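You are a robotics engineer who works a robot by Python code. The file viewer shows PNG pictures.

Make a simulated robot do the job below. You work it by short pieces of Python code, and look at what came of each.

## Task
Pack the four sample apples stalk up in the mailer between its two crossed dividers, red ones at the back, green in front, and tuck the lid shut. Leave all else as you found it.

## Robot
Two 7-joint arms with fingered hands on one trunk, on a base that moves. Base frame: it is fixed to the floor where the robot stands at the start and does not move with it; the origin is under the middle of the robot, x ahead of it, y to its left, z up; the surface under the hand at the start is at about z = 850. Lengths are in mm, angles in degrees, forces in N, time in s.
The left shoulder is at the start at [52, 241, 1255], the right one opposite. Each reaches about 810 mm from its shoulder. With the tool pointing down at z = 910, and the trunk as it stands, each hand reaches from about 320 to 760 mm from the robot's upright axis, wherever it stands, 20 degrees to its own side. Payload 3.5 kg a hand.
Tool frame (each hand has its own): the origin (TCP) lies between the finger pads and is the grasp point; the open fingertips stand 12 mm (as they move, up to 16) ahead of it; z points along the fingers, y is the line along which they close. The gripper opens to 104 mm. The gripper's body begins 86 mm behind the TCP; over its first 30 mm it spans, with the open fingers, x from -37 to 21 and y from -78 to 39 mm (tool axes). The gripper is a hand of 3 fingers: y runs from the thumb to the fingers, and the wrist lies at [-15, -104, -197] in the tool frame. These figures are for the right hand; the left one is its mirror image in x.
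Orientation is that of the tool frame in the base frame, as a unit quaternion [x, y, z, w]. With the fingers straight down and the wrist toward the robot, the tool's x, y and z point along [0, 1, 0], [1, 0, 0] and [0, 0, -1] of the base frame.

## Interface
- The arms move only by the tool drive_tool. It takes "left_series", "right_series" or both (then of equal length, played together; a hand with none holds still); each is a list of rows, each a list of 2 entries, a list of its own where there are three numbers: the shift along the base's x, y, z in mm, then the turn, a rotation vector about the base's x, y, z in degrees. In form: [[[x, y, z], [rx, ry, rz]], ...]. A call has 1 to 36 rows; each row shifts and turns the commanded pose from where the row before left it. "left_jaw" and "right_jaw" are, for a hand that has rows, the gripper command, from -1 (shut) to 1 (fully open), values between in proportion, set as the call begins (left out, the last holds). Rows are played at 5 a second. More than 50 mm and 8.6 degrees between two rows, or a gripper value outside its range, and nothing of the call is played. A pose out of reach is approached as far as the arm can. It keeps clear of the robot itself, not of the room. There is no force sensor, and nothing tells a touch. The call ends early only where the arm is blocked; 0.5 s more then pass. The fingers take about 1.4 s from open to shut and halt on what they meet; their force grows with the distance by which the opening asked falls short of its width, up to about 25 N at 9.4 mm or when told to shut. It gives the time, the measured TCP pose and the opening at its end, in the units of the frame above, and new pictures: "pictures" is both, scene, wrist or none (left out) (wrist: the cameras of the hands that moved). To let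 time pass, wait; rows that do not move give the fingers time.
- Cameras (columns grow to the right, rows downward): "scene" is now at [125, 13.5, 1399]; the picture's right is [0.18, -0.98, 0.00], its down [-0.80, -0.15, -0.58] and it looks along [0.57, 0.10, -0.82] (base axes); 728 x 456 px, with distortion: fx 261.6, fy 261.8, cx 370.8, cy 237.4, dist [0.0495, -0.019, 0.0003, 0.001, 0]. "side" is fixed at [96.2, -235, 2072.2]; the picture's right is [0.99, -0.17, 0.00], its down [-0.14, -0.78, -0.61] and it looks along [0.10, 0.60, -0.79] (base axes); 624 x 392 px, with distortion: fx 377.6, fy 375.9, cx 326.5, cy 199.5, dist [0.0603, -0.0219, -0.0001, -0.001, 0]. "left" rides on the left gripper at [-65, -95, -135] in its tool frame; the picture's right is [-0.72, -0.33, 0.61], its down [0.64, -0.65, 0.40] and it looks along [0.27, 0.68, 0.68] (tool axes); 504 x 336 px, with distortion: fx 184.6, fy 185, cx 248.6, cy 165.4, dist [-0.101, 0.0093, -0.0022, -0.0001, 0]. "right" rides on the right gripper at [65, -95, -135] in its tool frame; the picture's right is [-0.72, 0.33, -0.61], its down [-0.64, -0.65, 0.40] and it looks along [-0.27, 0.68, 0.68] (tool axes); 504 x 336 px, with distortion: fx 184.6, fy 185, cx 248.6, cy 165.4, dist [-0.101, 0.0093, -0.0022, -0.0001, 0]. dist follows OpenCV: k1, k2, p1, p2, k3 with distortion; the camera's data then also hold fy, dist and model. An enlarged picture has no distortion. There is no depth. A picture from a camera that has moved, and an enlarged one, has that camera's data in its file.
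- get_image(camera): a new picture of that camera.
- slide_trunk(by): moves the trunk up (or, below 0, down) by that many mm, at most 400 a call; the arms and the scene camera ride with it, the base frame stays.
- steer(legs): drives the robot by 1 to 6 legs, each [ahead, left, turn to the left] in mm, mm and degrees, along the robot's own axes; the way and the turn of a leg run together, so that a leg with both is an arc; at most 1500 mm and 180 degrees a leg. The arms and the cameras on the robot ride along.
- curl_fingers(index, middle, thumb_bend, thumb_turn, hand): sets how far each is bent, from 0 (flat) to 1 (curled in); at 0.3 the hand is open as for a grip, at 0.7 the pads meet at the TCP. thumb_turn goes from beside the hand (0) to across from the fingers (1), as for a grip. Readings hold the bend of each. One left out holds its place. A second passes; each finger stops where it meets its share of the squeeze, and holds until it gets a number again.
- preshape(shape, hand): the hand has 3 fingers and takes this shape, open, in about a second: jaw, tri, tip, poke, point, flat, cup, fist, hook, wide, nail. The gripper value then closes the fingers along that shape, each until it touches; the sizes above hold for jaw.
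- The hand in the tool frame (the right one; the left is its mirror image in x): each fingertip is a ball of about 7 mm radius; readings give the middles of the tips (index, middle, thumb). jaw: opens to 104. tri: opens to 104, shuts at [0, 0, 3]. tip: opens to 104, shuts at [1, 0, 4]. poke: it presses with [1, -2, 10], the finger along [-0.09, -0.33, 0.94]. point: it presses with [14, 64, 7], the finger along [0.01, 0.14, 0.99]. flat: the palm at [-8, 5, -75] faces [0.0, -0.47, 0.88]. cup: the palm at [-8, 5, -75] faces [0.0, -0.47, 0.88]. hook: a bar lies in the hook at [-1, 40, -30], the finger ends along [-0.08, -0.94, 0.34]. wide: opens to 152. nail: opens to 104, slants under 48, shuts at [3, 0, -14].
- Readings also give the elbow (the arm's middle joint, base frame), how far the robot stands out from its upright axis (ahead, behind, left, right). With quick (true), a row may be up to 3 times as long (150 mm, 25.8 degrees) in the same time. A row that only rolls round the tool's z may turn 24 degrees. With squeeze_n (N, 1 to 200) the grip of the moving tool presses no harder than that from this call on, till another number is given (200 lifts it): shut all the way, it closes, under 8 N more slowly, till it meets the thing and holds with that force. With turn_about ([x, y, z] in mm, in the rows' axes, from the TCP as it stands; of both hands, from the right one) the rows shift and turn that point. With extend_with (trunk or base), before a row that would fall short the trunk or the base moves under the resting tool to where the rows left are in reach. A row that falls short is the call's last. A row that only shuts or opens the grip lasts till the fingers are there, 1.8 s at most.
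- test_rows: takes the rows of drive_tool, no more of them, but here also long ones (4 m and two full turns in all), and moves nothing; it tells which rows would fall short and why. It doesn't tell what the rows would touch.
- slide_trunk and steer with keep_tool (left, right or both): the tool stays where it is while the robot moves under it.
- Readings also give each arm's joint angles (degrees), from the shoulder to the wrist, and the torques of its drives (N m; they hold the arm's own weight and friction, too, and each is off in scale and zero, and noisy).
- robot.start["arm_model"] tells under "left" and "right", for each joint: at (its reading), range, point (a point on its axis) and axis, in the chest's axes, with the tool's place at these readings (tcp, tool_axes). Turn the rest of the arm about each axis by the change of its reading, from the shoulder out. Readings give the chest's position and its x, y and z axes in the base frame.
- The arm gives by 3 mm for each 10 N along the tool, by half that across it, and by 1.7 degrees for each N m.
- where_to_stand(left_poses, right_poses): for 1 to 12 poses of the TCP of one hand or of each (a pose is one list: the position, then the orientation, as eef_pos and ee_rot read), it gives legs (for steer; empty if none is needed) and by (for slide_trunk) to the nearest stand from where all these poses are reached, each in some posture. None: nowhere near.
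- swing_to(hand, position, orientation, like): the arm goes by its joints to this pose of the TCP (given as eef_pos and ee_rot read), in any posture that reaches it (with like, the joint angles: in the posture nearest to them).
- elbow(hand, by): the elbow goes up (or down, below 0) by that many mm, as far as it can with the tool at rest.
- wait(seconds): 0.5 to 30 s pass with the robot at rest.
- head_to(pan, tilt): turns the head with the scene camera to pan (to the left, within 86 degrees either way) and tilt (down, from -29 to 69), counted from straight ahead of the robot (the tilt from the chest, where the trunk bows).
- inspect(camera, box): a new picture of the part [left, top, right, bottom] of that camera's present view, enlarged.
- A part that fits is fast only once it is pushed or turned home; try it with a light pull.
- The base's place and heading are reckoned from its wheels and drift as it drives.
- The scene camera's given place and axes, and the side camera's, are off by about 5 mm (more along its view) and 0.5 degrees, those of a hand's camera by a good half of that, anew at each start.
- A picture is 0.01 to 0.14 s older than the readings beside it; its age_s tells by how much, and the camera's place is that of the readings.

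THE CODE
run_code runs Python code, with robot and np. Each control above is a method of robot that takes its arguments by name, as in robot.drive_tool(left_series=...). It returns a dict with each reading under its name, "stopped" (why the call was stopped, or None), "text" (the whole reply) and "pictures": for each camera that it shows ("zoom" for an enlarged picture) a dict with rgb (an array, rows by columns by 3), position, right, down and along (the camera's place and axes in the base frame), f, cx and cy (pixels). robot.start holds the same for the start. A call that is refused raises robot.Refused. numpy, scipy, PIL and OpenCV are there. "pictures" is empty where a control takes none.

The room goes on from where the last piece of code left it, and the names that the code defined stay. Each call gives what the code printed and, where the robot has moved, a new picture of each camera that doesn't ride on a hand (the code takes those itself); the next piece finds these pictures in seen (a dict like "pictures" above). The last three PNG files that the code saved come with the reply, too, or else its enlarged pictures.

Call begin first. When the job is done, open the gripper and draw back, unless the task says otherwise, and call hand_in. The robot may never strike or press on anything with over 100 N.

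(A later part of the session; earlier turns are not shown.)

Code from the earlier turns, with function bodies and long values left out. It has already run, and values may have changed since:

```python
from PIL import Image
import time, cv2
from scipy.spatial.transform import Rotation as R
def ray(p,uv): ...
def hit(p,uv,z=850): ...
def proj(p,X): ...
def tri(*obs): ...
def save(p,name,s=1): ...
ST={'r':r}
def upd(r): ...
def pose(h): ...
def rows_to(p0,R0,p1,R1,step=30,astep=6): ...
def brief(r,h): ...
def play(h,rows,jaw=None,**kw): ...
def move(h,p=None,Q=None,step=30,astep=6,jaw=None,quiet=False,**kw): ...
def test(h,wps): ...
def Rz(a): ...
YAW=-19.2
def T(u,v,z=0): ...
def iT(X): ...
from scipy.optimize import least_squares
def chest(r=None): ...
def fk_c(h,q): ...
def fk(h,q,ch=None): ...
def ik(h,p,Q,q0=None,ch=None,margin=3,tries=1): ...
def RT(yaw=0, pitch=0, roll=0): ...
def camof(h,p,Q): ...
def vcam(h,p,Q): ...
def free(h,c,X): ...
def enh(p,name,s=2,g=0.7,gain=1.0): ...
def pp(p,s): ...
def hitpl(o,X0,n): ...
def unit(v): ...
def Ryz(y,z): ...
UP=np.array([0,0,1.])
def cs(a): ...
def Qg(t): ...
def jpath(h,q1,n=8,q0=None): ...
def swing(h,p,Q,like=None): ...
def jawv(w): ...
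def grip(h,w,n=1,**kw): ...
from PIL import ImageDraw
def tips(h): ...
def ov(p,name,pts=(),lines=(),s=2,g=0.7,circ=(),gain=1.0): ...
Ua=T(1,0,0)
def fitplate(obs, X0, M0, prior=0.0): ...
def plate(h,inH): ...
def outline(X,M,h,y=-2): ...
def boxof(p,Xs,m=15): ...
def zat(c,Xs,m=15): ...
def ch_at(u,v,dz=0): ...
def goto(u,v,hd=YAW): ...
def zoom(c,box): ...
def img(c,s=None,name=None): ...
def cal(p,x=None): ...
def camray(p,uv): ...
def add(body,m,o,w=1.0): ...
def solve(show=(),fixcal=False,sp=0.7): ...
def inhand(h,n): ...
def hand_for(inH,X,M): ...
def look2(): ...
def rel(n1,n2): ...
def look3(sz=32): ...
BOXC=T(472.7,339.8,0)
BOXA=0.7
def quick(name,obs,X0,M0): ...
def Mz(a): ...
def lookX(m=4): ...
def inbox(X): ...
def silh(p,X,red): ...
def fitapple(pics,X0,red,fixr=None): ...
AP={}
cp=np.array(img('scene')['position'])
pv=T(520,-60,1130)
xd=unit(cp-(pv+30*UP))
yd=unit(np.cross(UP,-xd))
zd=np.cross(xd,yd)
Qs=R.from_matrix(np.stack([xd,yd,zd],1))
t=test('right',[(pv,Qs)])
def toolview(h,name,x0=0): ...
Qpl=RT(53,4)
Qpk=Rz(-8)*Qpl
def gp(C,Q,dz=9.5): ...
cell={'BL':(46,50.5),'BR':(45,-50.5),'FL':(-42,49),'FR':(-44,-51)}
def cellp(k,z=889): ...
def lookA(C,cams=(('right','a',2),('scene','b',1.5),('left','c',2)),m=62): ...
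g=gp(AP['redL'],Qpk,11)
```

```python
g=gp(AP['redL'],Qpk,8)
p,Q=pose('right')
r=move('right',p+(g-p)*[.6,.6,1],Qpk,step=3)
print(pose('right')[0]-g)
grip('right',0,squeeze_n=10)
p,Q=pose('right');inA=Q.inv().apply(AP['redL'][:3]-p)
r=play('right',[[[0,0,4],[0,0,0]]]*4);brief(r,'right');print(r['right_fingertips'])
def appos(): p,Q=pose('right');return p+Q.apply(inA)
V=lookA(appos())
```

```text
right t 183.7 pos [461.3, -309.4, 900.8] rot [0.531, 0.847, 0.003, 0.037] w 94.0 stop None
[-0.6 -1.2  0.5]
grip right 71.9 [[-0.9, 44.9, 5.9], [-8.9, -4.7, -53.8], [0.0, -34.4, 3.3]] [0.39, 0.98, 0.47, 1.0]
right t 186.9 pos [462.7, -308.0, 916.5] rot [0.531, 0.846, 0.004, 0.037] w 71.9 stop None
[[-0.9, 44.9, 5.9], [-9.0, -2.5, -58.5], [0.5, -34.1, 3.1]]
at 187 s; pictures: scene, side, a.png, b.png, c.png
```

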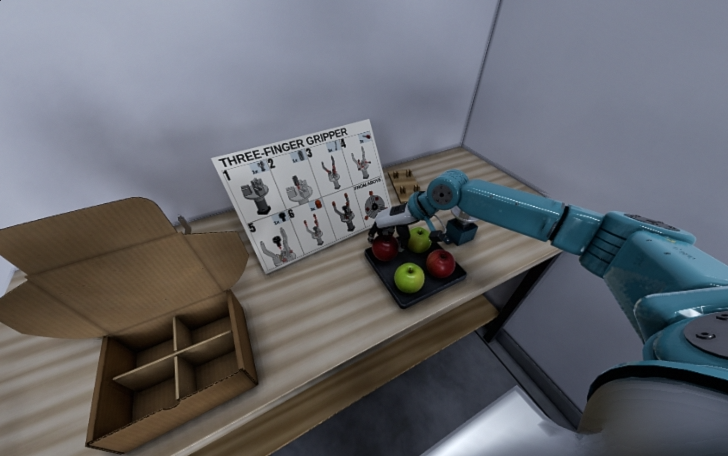

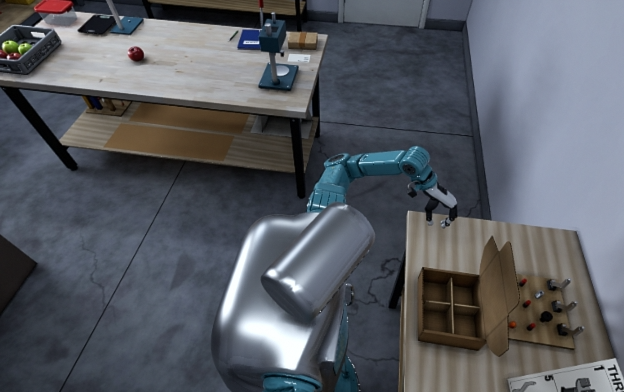

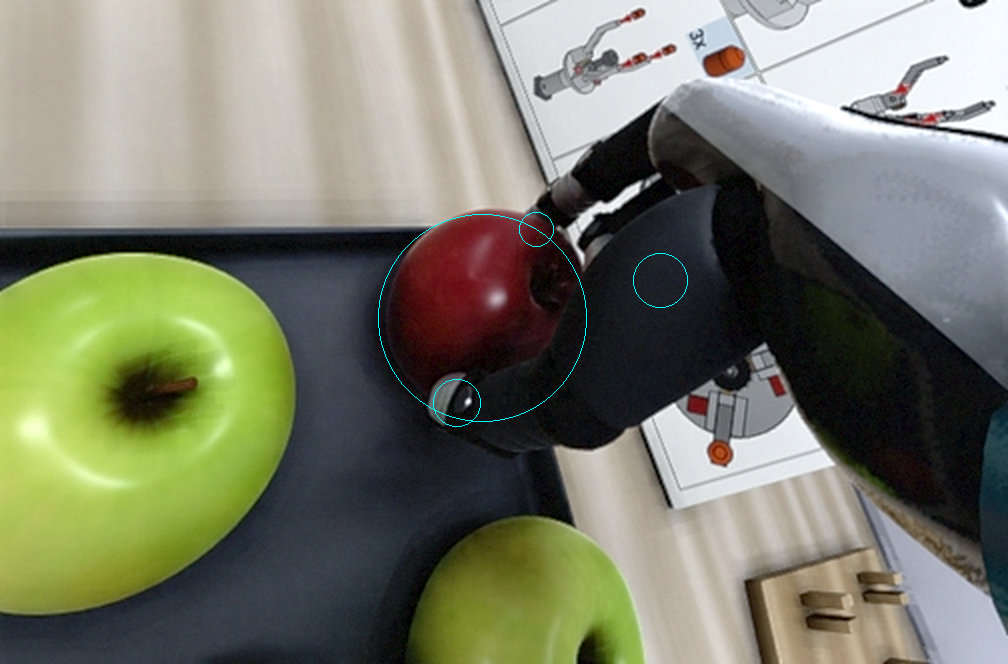

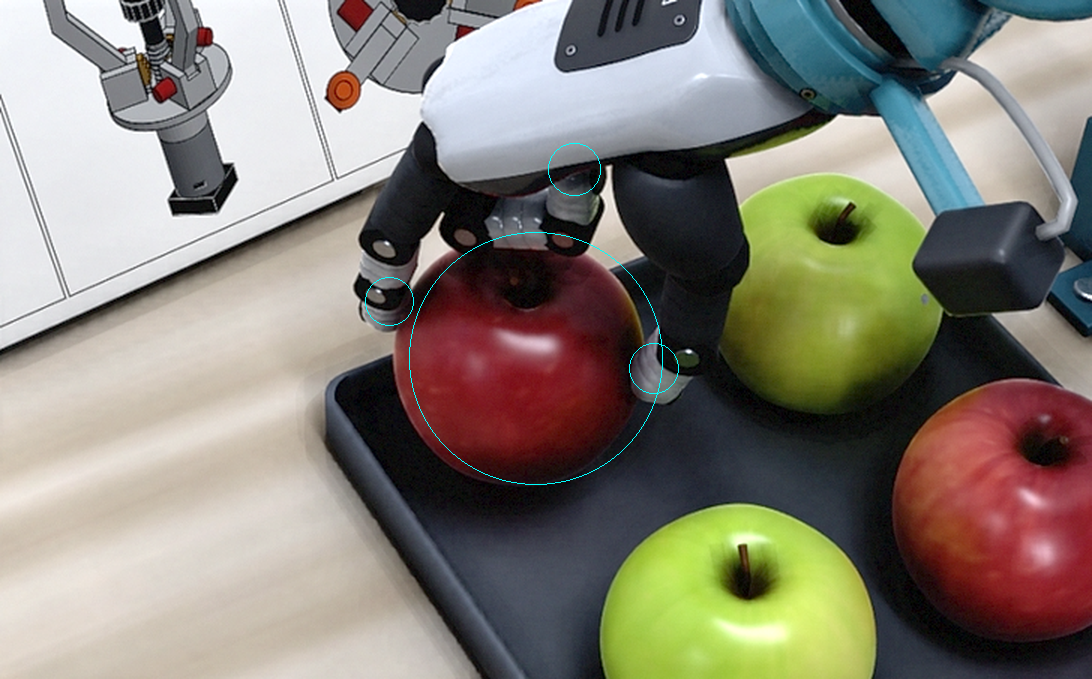

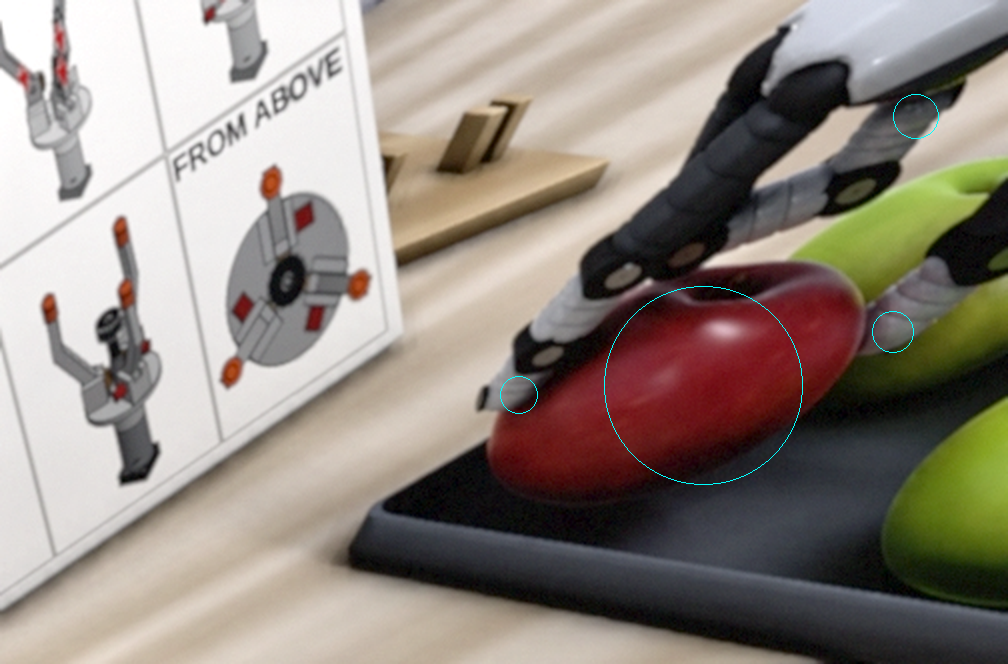

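```python
def midtips():
    t=np.array(ST['r']['right_fingertips']);return (t[0]+t[2])/2
def apple_in_hand(depth):
    p,Q=pose('right');return midtips()+Q.inv().apply(-UP*depth)
r=play('right',[[[0,0,12],[0,0,0]]]*8)
inA=apple_in_hand(7)
def over(k,z): return cellp(k,z)-Qpl.apply(inA)
r=move('right',T(460,0,1015),Qpl,step=22,astep=3)
r=move('right',over('BL',1000)-45*Ua,Qpl,step=22)
r=move('right',over('BL',978)-3*Ua,Qpl,step=10)
print(r['right_joint angles'],r['right_fingertips'],inbox(appos()))
r=upd(robot.head_to(pan=20,tilt=50))
def lookB(ap=True):
    cube=[T(a,b,c) for a in(380,570) for b in(225,450) for c in(860,990)];out={}
    for c,n,s in(('left','a',2),('side','b',1.7),('scene','c',1.5)):
        z=zat(c,cube,2);out[c]=z;enh(z,n,s)
    return out
V=lookB()
```

```text
right t 191.1 pos [434.1, -151.4, 1014.4] rot [0.471, 0.881, 0.003, 0.031] w 70.5 stop None
right t 195.2 pos [569.5, 210.3, 1009.7] rot [0.471, 0.881, 0.004, 0.036] w 68.0 stop None
right t 196.5 pos [607.6, 197.0, 989.8] rot [0.471, 0.882, 0.005, 0.035] w 67.6 stop None
[80.5, -16.8, -84.2, 58.1, 53.5, -55.8, 26.0] [[-0.9, 44.9, 5.9], [-9.0, -2.5, -58.5], [0.8, -33.8, 3.5]] [ 41.   49.9 978.4]
at 198 s; pictures: scene, side, a.png, b.png, c.png
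```

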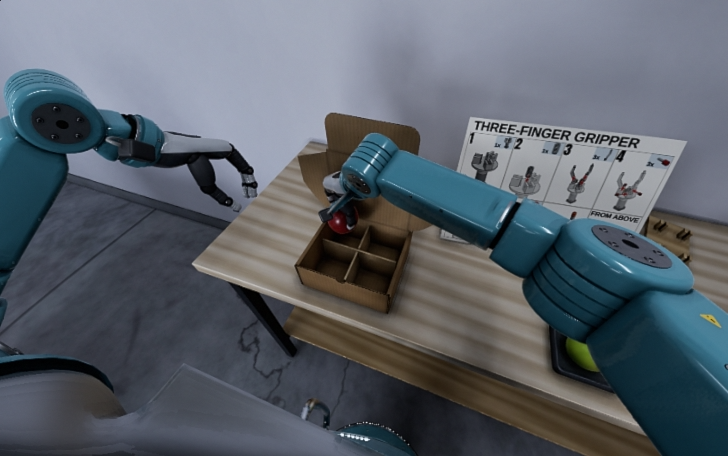

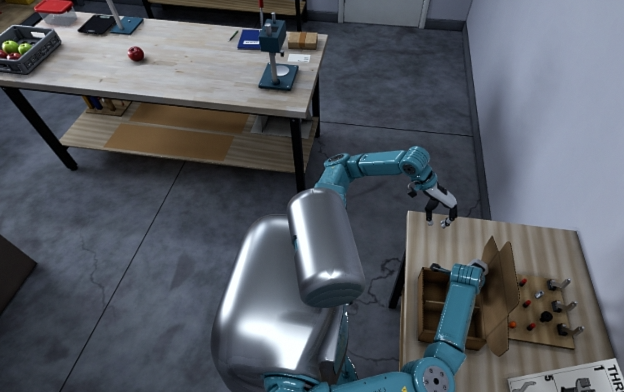

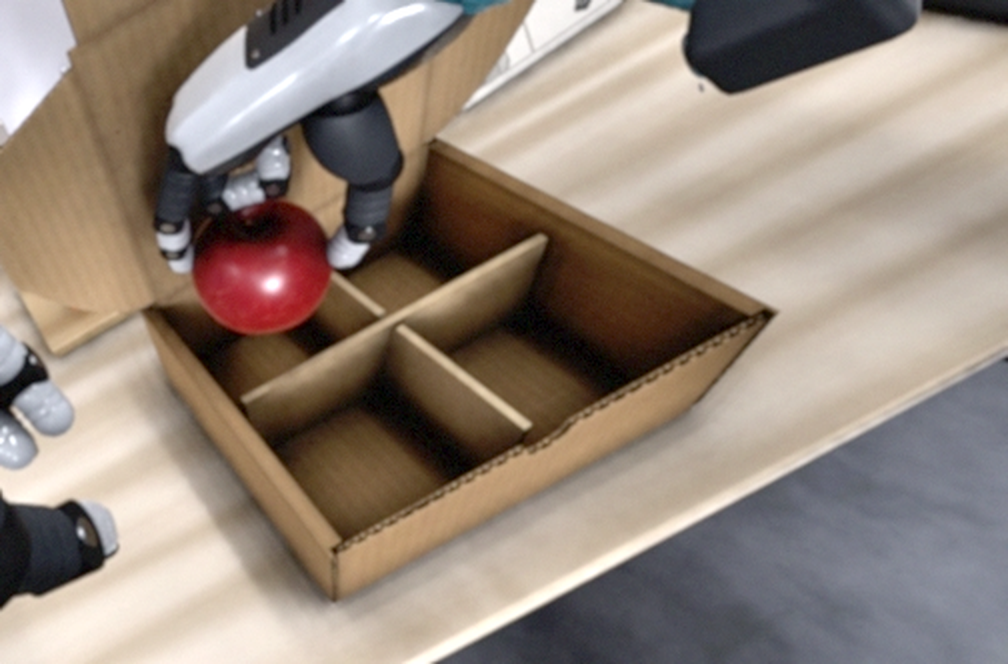

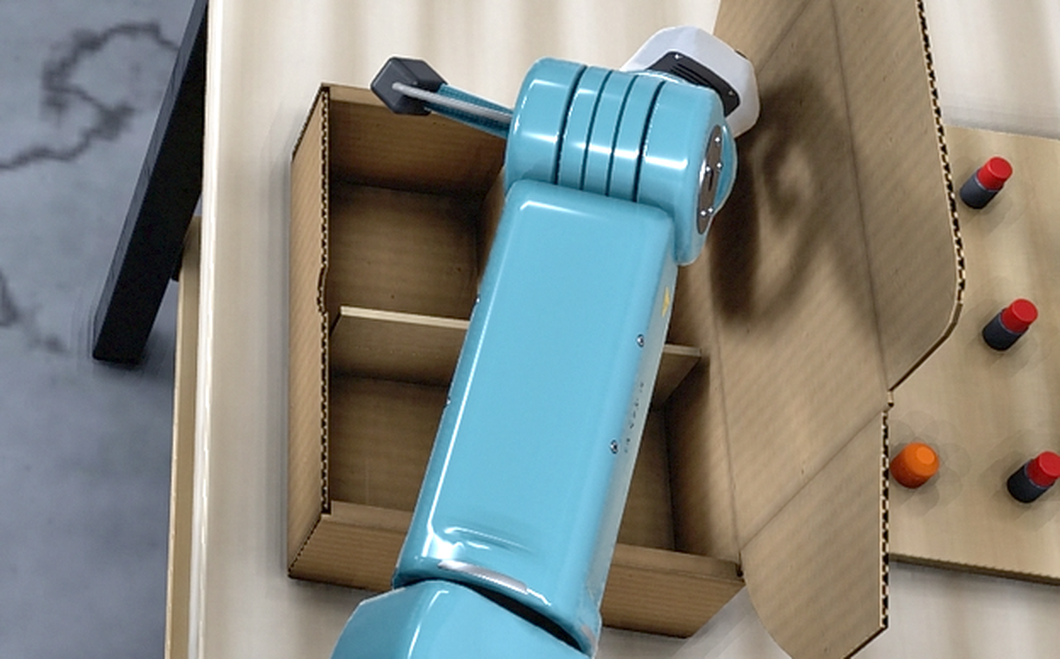

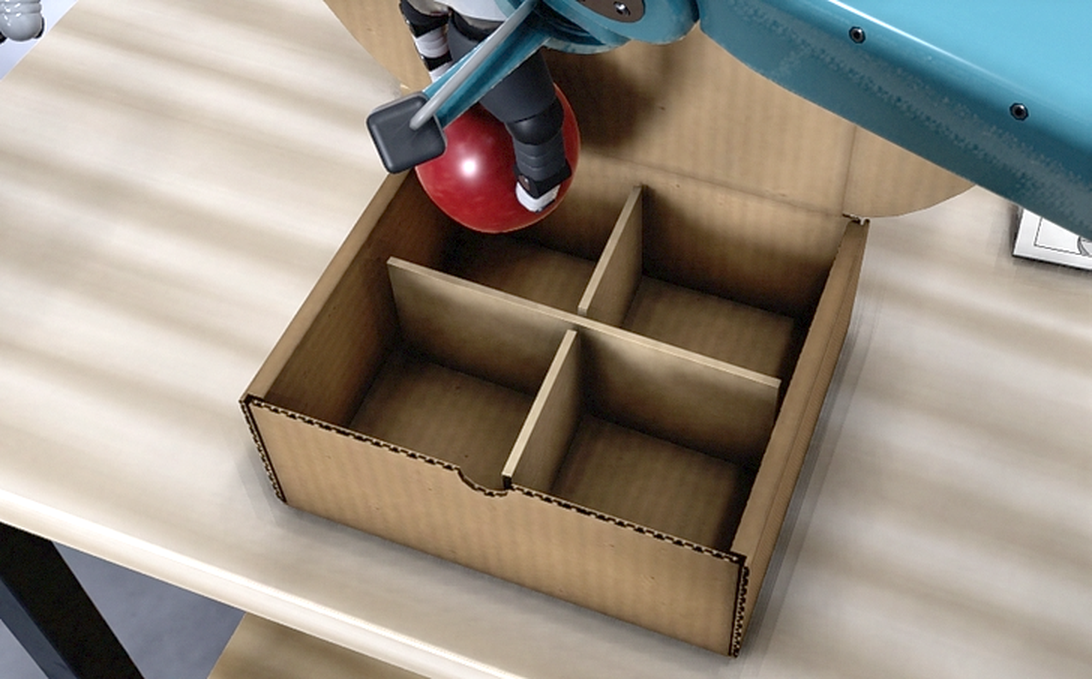

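```python
def fitround(pics,X0,red,rr=36.3,hh=33.5):
    rays=[]
    for p in pics:
        p=cal(p)
        a=p['rgb'].astype(float);r_,g_,b_=a[...,0],a[...,1],a[...,2]
        m=((r_>2.1*g_)&(r_>1.5*b_)&(r_>20)) if red else ((g_>1.55*b_)&(g_>0.97*r_)&(g_>20))
        m=cv2.morphologyEx(m.astype(np.uint8),cv2.MORPH_OPEN,np.ones((3,3),np.uint8))
        uv=proj(p,X0)[0];rad=1.5*37*p['f']/((X0-p['position'])@p['along'])
        yy,xx=np.nonzero(m);k=np.hypot(xx-uv[0],yy-uv[1])<rad
        h=cv2.convexHull(np.stack([xx[k],yy[k]],1).astype(np.int32))[:,0].astype(float)
        for q in h: rays.append(ray(p,q))
    O=np.array([a for a,b in rays]);D=np.array([b for a,b in rays]);S=np.array([1,1,rr/hh])
    def f(x):
        o=(O-x)*S;d=D*S;d/=np.linalg.norm(d,axis=1)[:,None];return np.linalg.norm(np.cross(o,d),axis=1)-rr
    s=least_squares(f,X0,loss='cauchy',f_scale=.7);return s.x,np.median(np.abs(s.fun))
x,e=fitround([V['left'],V['scene']],appos(),True);print(inbox(x),e,inbox(appos()),[inbox(t) for t in tips('right')])
```

```text
[ 41.   51.3 975.3] 1.2162223361676858 [ 41.1  49.9 978.7] [array([ 65.5,  80.5, 986.2]), array([  38.3,   38. , 1048.8]), array([ 15.9,  19.3, 985.1])]
at 198 s; pictures: none, as the robot has not moved
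```

```python
p,Q=pose('right');inA=Q.inv().apply(x-p)
cell['BL']=(45.5,50.5)
r=move('right',over('BL',950),Qpl,step=8)
r=move('right',over('BL',905),Qpl,step=7)
print(r['right_fingertips'],inbox(appos()),[inbox(t) for t in tips('right')])
V=lookB()
```

```text
right t 199.3 pos [612.8, 196.6, 963.6] rot [0.471, 0.881, 0.006, 0.035] w 67.6 stop None
right t 200.9 pos [611.2, 193.0, 920.3] rot [0.468, 0.883, 0.006, 0.035] w 67.5 stop None
[[-0.9, 44.9, 5.9], [-9.0, -2.5, -58.5], [0.8, -33.8, 3.5]] [ 45.6  48.7 905.5] [array([ 69.9,  78.1, 916.4]), array([ 43. ,  35.5, 979. ]), array([ 20.7,  16.6, 915.3])]
at 201 s; pictures: scene, side, a.png, b.png, c.png
```

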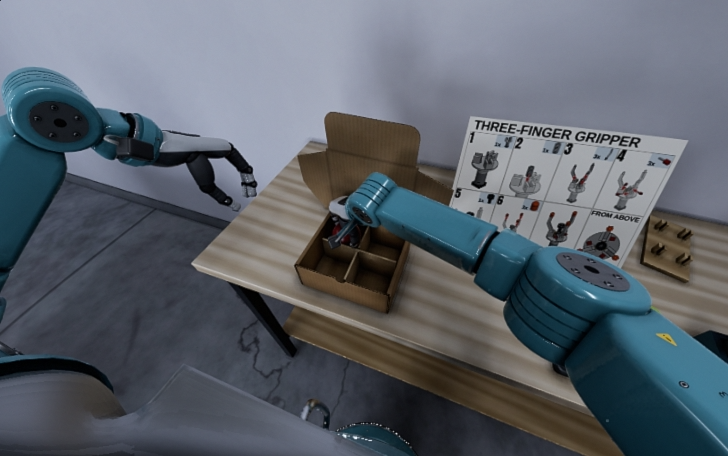

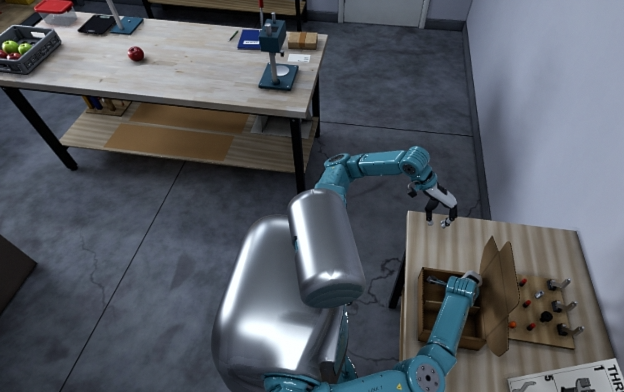

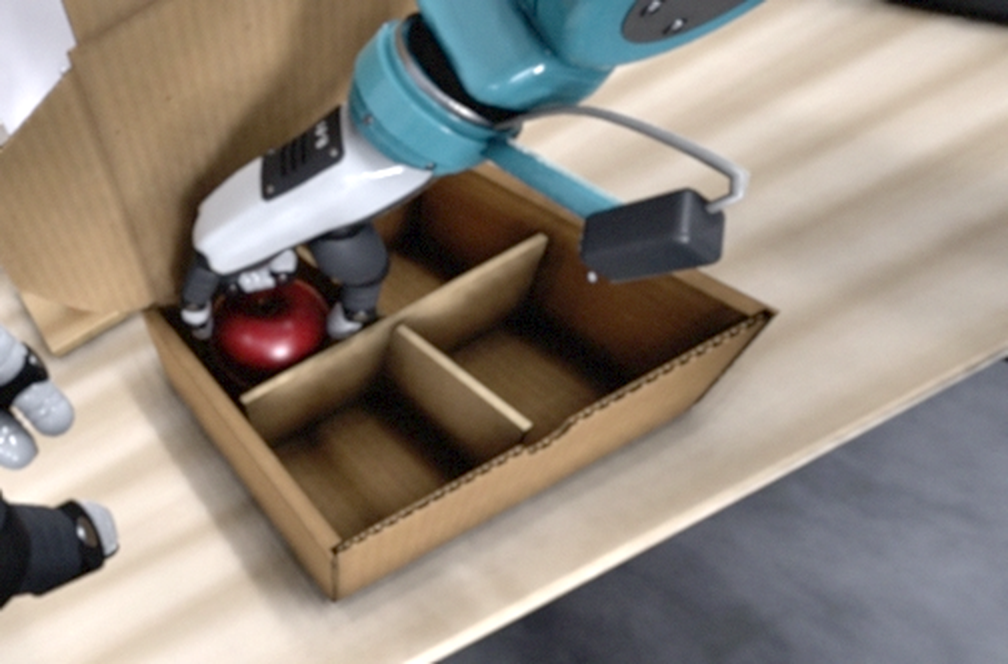

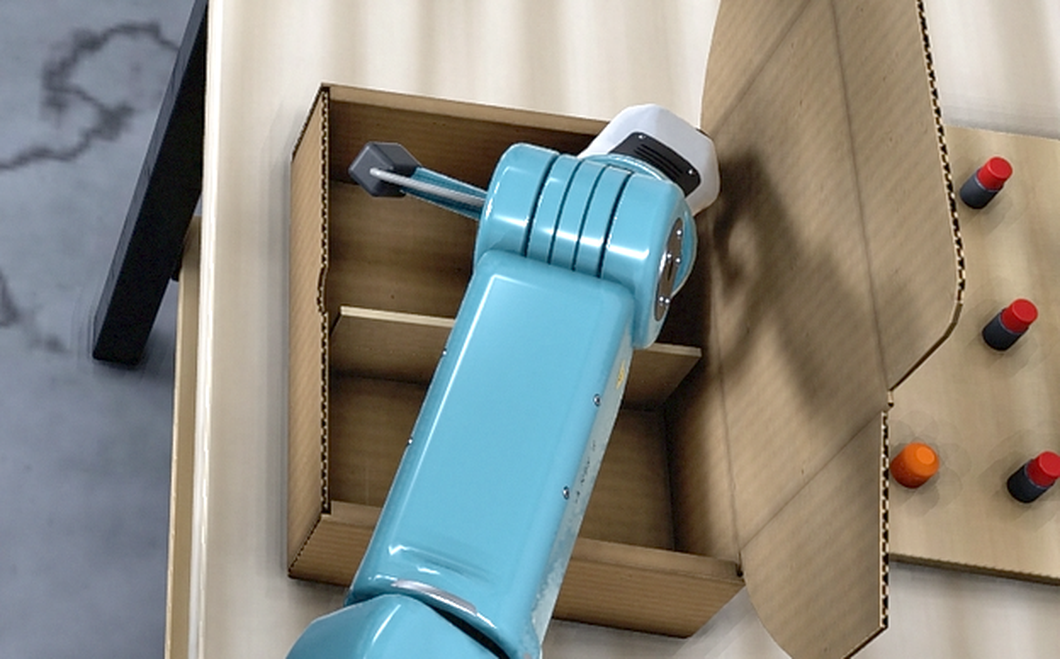

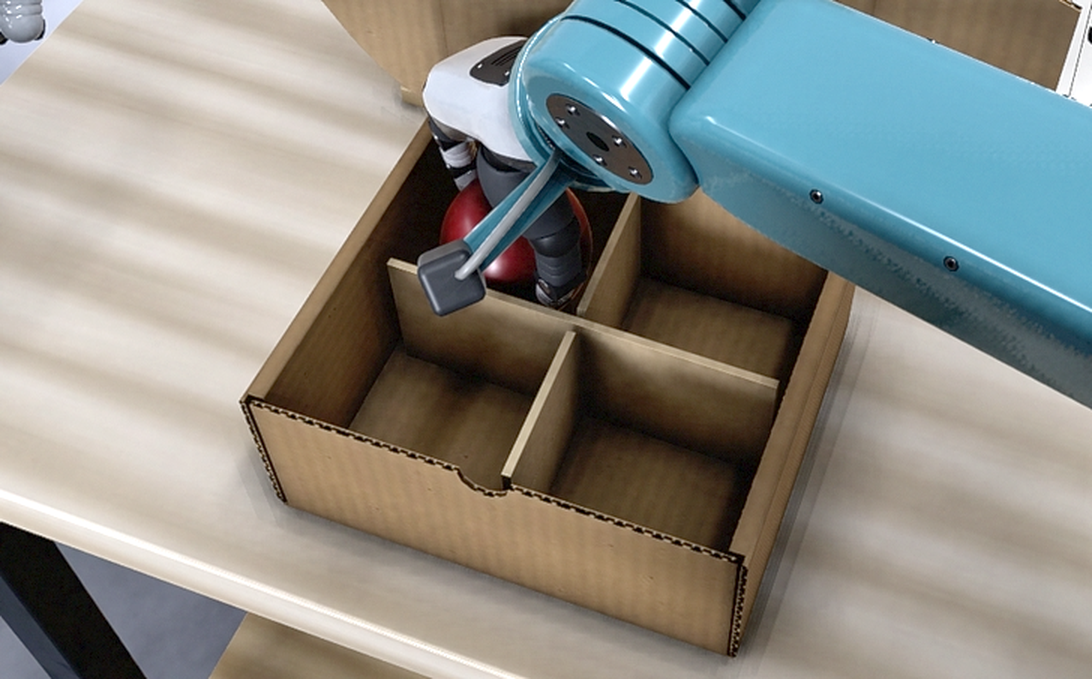

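```python
cell['BL']=(47,51.5)
r=move('right',over('BL',887.5),Qpl,step=3.5)
print(r['right_fingertips'],inbox(appos()),[inbox(t) for t in tips('right')])
r=upd(robot.curl_fingers(hand='right',index=0.35,thumb_bend=0.44))
print(r['right_fingertips'],r['right_bend'],r['right_gripper_width'],[inbox(t) for t in tips('right')])
V=lookB()
```

```text
right t 202.5 pos [615.8, 197.3, 901.6] rot [0.471, 0.881, 0.006, 0.036] w 67.5 stop None
[[-0.9, 44.9, 5.9], [-9.0, -2.5, -58.5], [0.8, -33.8, 3.5]] [ 48.7  54.2 886.8] [array([ 73.1,  83.4, 897.8]), array([ 45.9,  41. , 960.4]), array([ 23.5,  22.3, 896.6])]
[[3.5, 51.2, 4.0], [-8.0, -2.5, -59.4], [-1.2, -41.5, 3.0]] [0.35, 1.0, 0.45, 1.0] 79.0 [array([ 72.6,  89.3, 900. ]), array([ 44.2,  39.9, 961.5]), array([ 19.5,  13.3, 897.1])]
at 204 s; pictures: scene, side, a.png, b.png, c.png
```

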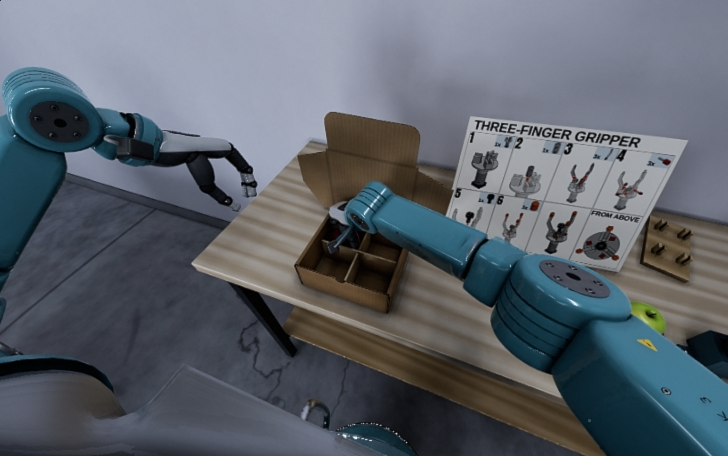

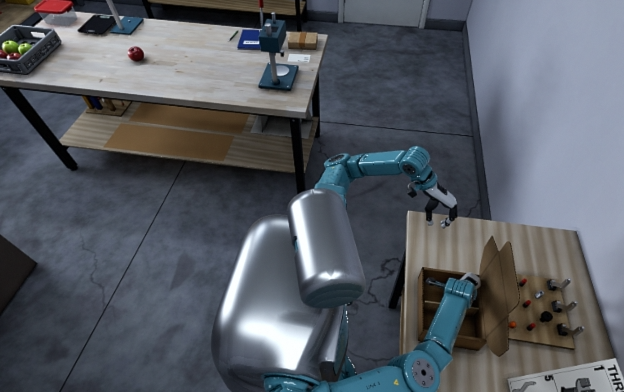

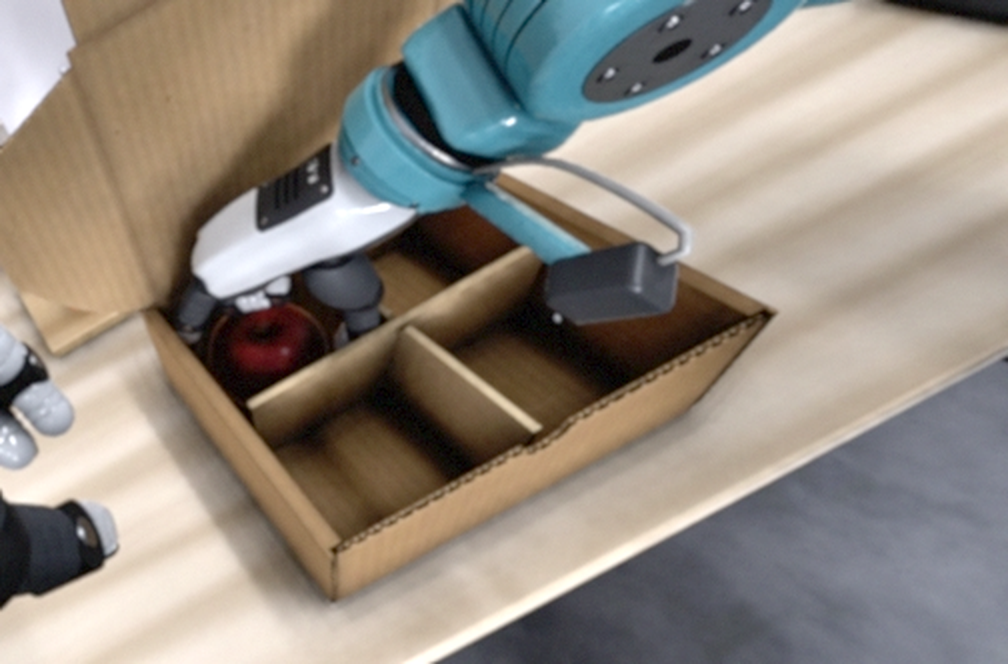

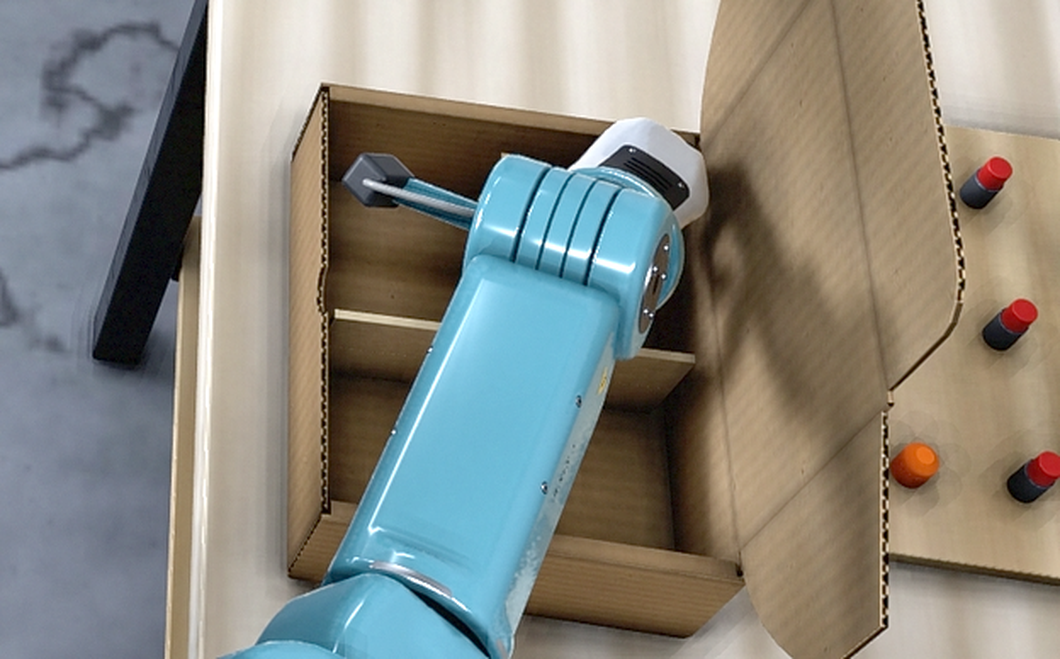

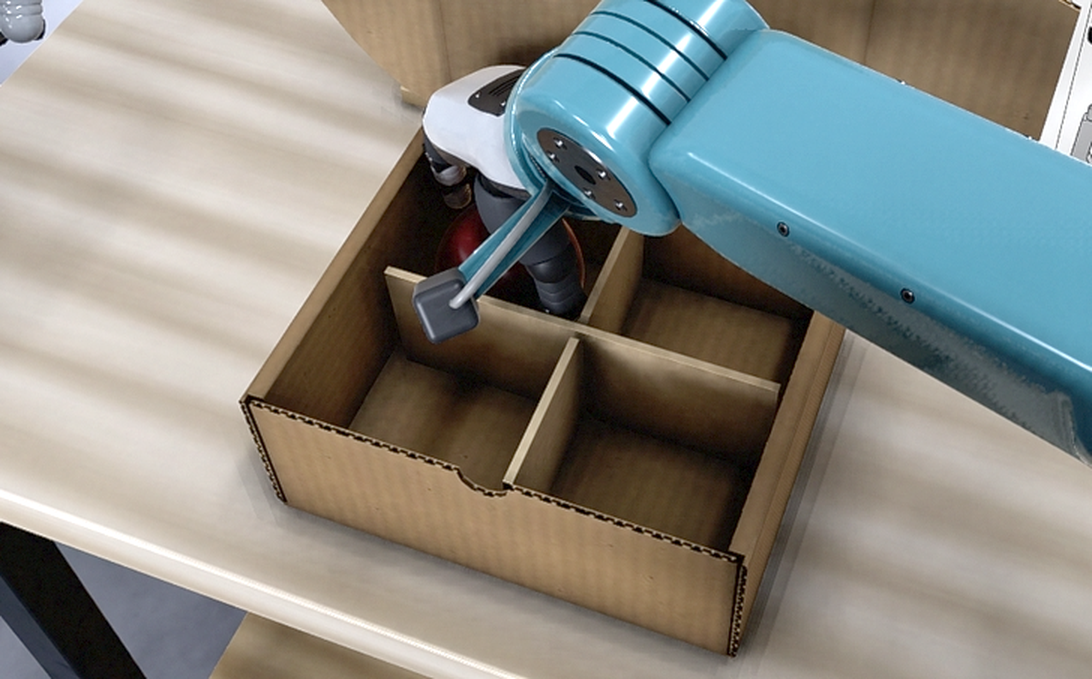

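```python
r=play('right',[[[0,0,5],[0,0,0]]]*6+[[[0,0,12],[0,0,0]]]*4);brief(r,'right')
r=move('right',pose('right')[0]-45*Ua+25*UP,Qpl,step=20)
r=move('right',T(450,-60,1020),Qpk,step=35)
V=lookB()
```

```text
right t 206.2 pos [614.5, 196.4, 980.2] rot [0.471, 0.881, 0.006, 0.035] w 80.3 stop None
right t 207.2 pos [571.2, 210.3, 1004.5] rot [0.472, 0.881, 0.004, 0.034] w 80.3 stop None
right t 210.3 pos [406.3, -204.0, 1018.9] rot [0.53, 0.847, 0.007, 0.032] w 80.3 stop None
at 210 s; pictures: scene, side, a.png, b.png, c.png
```

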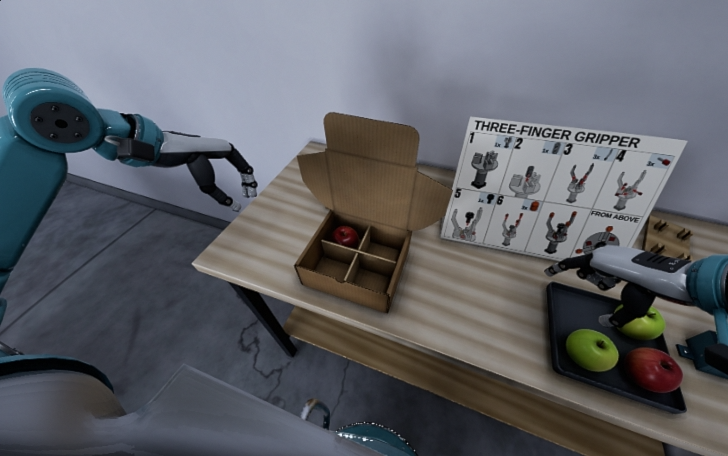

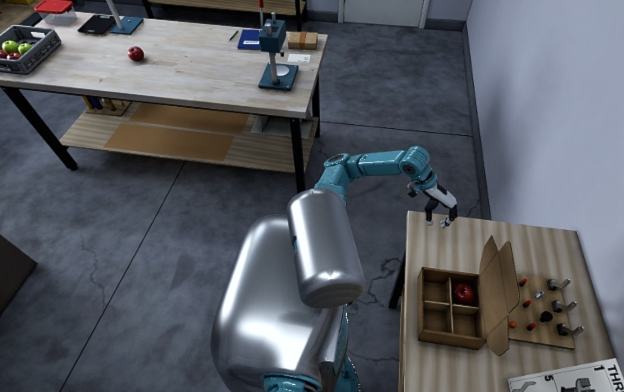

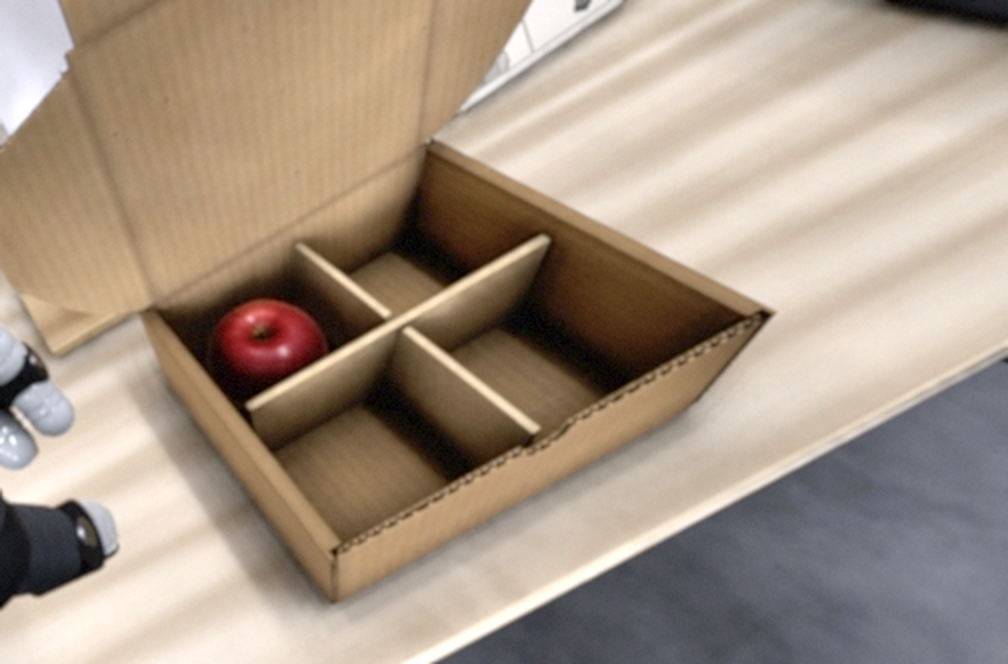

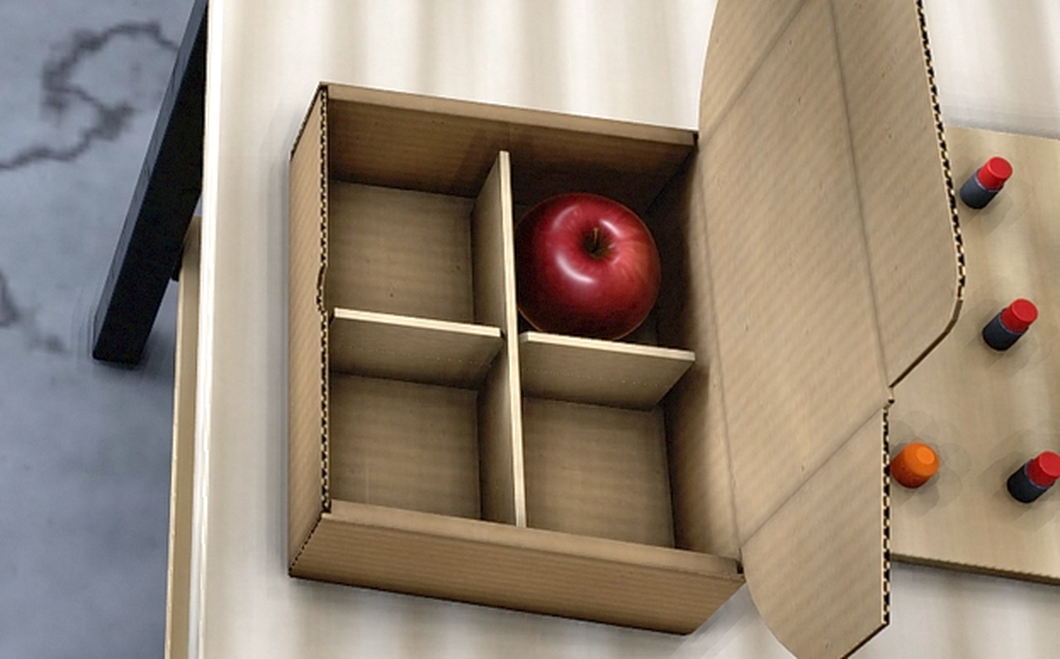

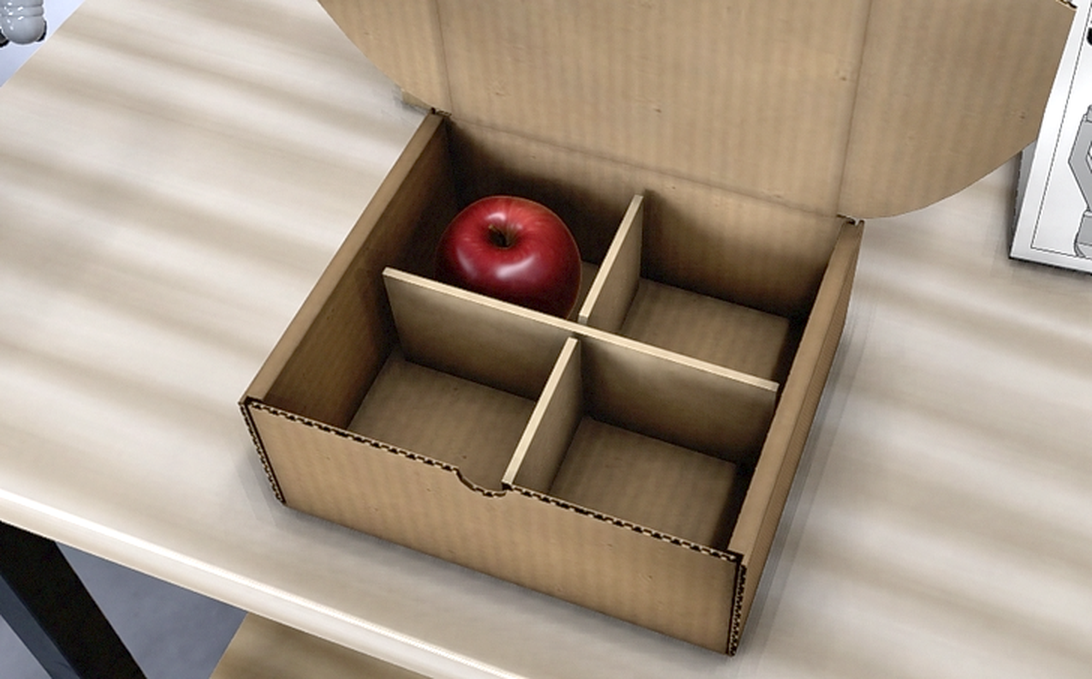

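```python
a=pp(cal(V['left']),2);c_=pp(cal(V['scene']),1.5)
for k,o in dict(D1L=[a(248,404),c_(386,271)],D1R=[a(546,237),c_(777,387)],D2f=[a(300,244),c_(639,197)],D2n=[a(538,428),c_(509,482)]).items():
    X,e=tri(*o);print(k,inbox(X),e)
def pick(k,red):
    global inA
    upd(robot.preshape(shape='tip',hand='right'));grip('right',96)
    AP[k][2]=889
    g=gp(AP[k],Qpk,7)-Qpk.apply([0,-1.5,0])
    move('right',g+90*UP,Qpk,step=30,quiet=True)
    move('right',g+22*UP,Qpk,step=15,quiet=True)
    p,Q=pose('right');move('right',p+(g-p)*[.7,.7,1],Qpk,step=5)
    print('off',pose('right')[0]-g)
def close_lift(k):
    global inA
    grip('right',0,squeeze_n=12)
    zc=pose('right')[0][2]+0
    inA=apple_in_hand(tips('right')[[0,2]].mean(0)[2]-889)
    r=play('right',[[[0,0,4],[0,0,0]]]*4);brief(r,'right');print(r['right_fingertips'])
pick('redR',True)
r=upd(robot.head_to(pan=-35,tilt=48))
V=lookA(AP['redR'],cams=(('right','a',2),('scene','b',1.5)))
```

```text
D1L [  1.5  91.9 922.8] [1.1, 1.1]
D1R [  0.1 -92.7 924.5] [1.0, 1.0]
D2f [ 82.4  -0.5 924. ] [1.0, 1.0]
D2n [-81.9  -4.9 925. ] [0.5, 0.5]
grip right 93.5 [[0.2, 55.3, 3.3], [-9.7, -3.8, -47.6], [-0.3, -56.8, 2.6]] [0.33, 0.93, 0.32, 0.98]
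right t 217.0 pos [338.2, -368.6, 899.2] rot [0.53, 0.847, 0.005, 0.037] w 93.5 stop None
off [ 0.3  0.7 -0.2]
at 219 s; pictures: scene, side, a.png, b.png
```

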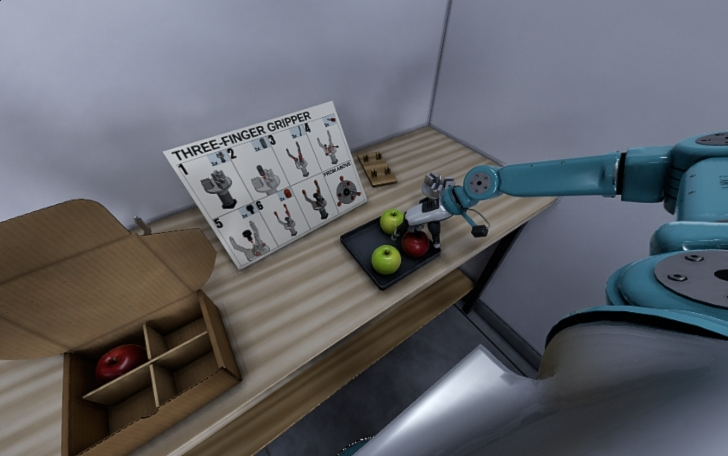

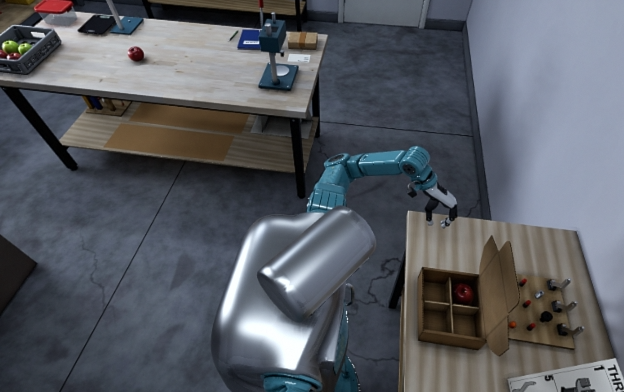

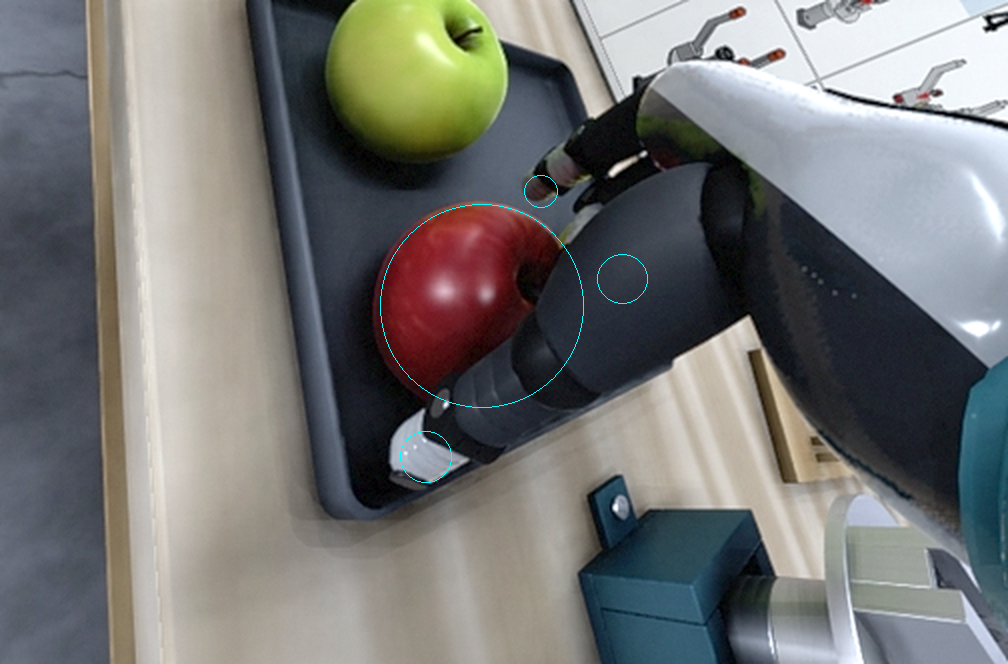

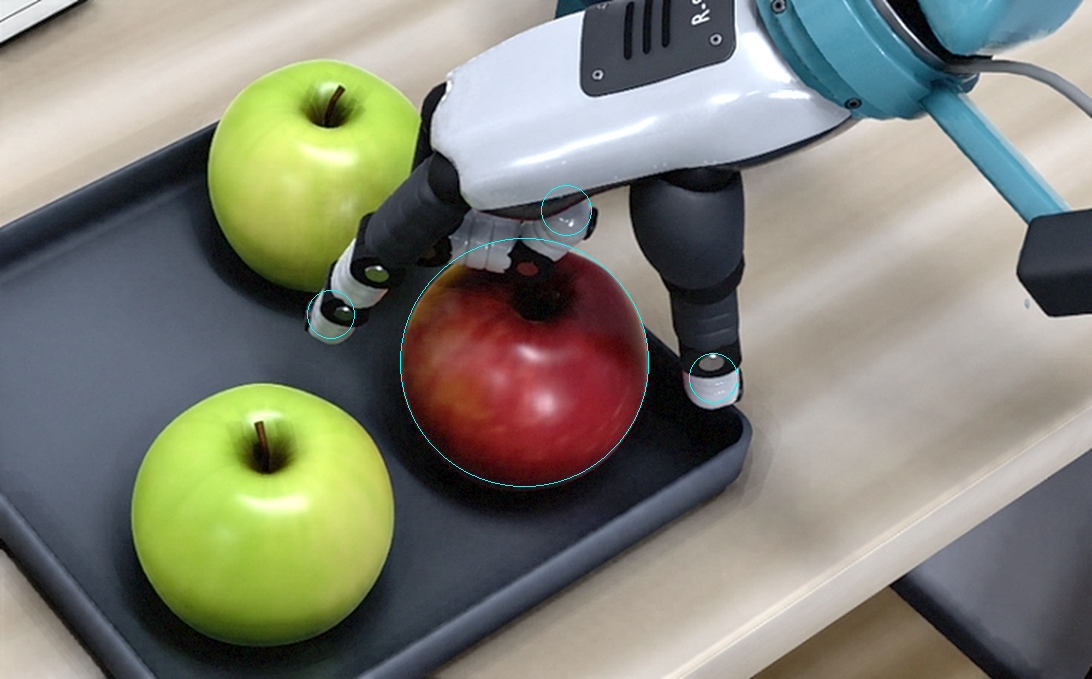

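```python
close_lift('redR')
w0=ST['r']['right_gripper_width']
def carry(c,red):
    global inA,V
    play('right',[[[0,0,12],[0,0,0]]]*8)
    move('right',T(455,0,1015),Qpl,step=25,astep=3,quiet=True)
    move('right',over(c,1000)-(45 if c[0]=='B' else 0)*Ua,Qpl,step=25,quiet=True)
    r=move('right',over(c,976)-2*Ua,Qpl,step=10)
    upd(robot.head_to(pan=20,tilt=50))
    V=lookB()
    x,e=fitround([V['left'],V['scene']],appos(),red);print('fit',inbox(x),e,'pred',inbox(appos()),[inbox(t) for t in tips('right')],r['right_fingertips'])
    return x
cell['BR']=(46,-50.5)
x=carry('BR',True)
```

```text
grip right 62.1 [[0.0, 35.4, 4.4], [-9.3, -4.8, -51.7], [-0.2, -42.3, 3.2]] [0.48, 0.96, 0.44, 1.0]
right t 221.6 pos [337.9, -369.7, 916.4] rot [0.53, 0.847, 0.005, 0.038] w 61.4 stop None
[[0.0, 35.4, 4.4], [-8.9, -3.0, -58.5], [-0.2, -42.3, 3.2]]
right t 230.7 pos [586.2, 103.7, 989.6] rot [0.474, 0.88, 0.005, 0.034] w 60.9 stop None
fit [ 42.8 -52.1 977.4] 1.6878448428035604 pred [ 44.4 -52.5 978.8] [array([ 68.3, -21.9, 986.7]), array([  47.2,  -57.6, 1048.2]), array([ 20.6, -83.2, 984.5])] [[0.0, 35.4, 4.4], [-8.9, -3.0, -58.5], [-0.2, -42.3, 3.2]]
at 232 s; pictures: scene, side, a.png, b.png, c.png
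```

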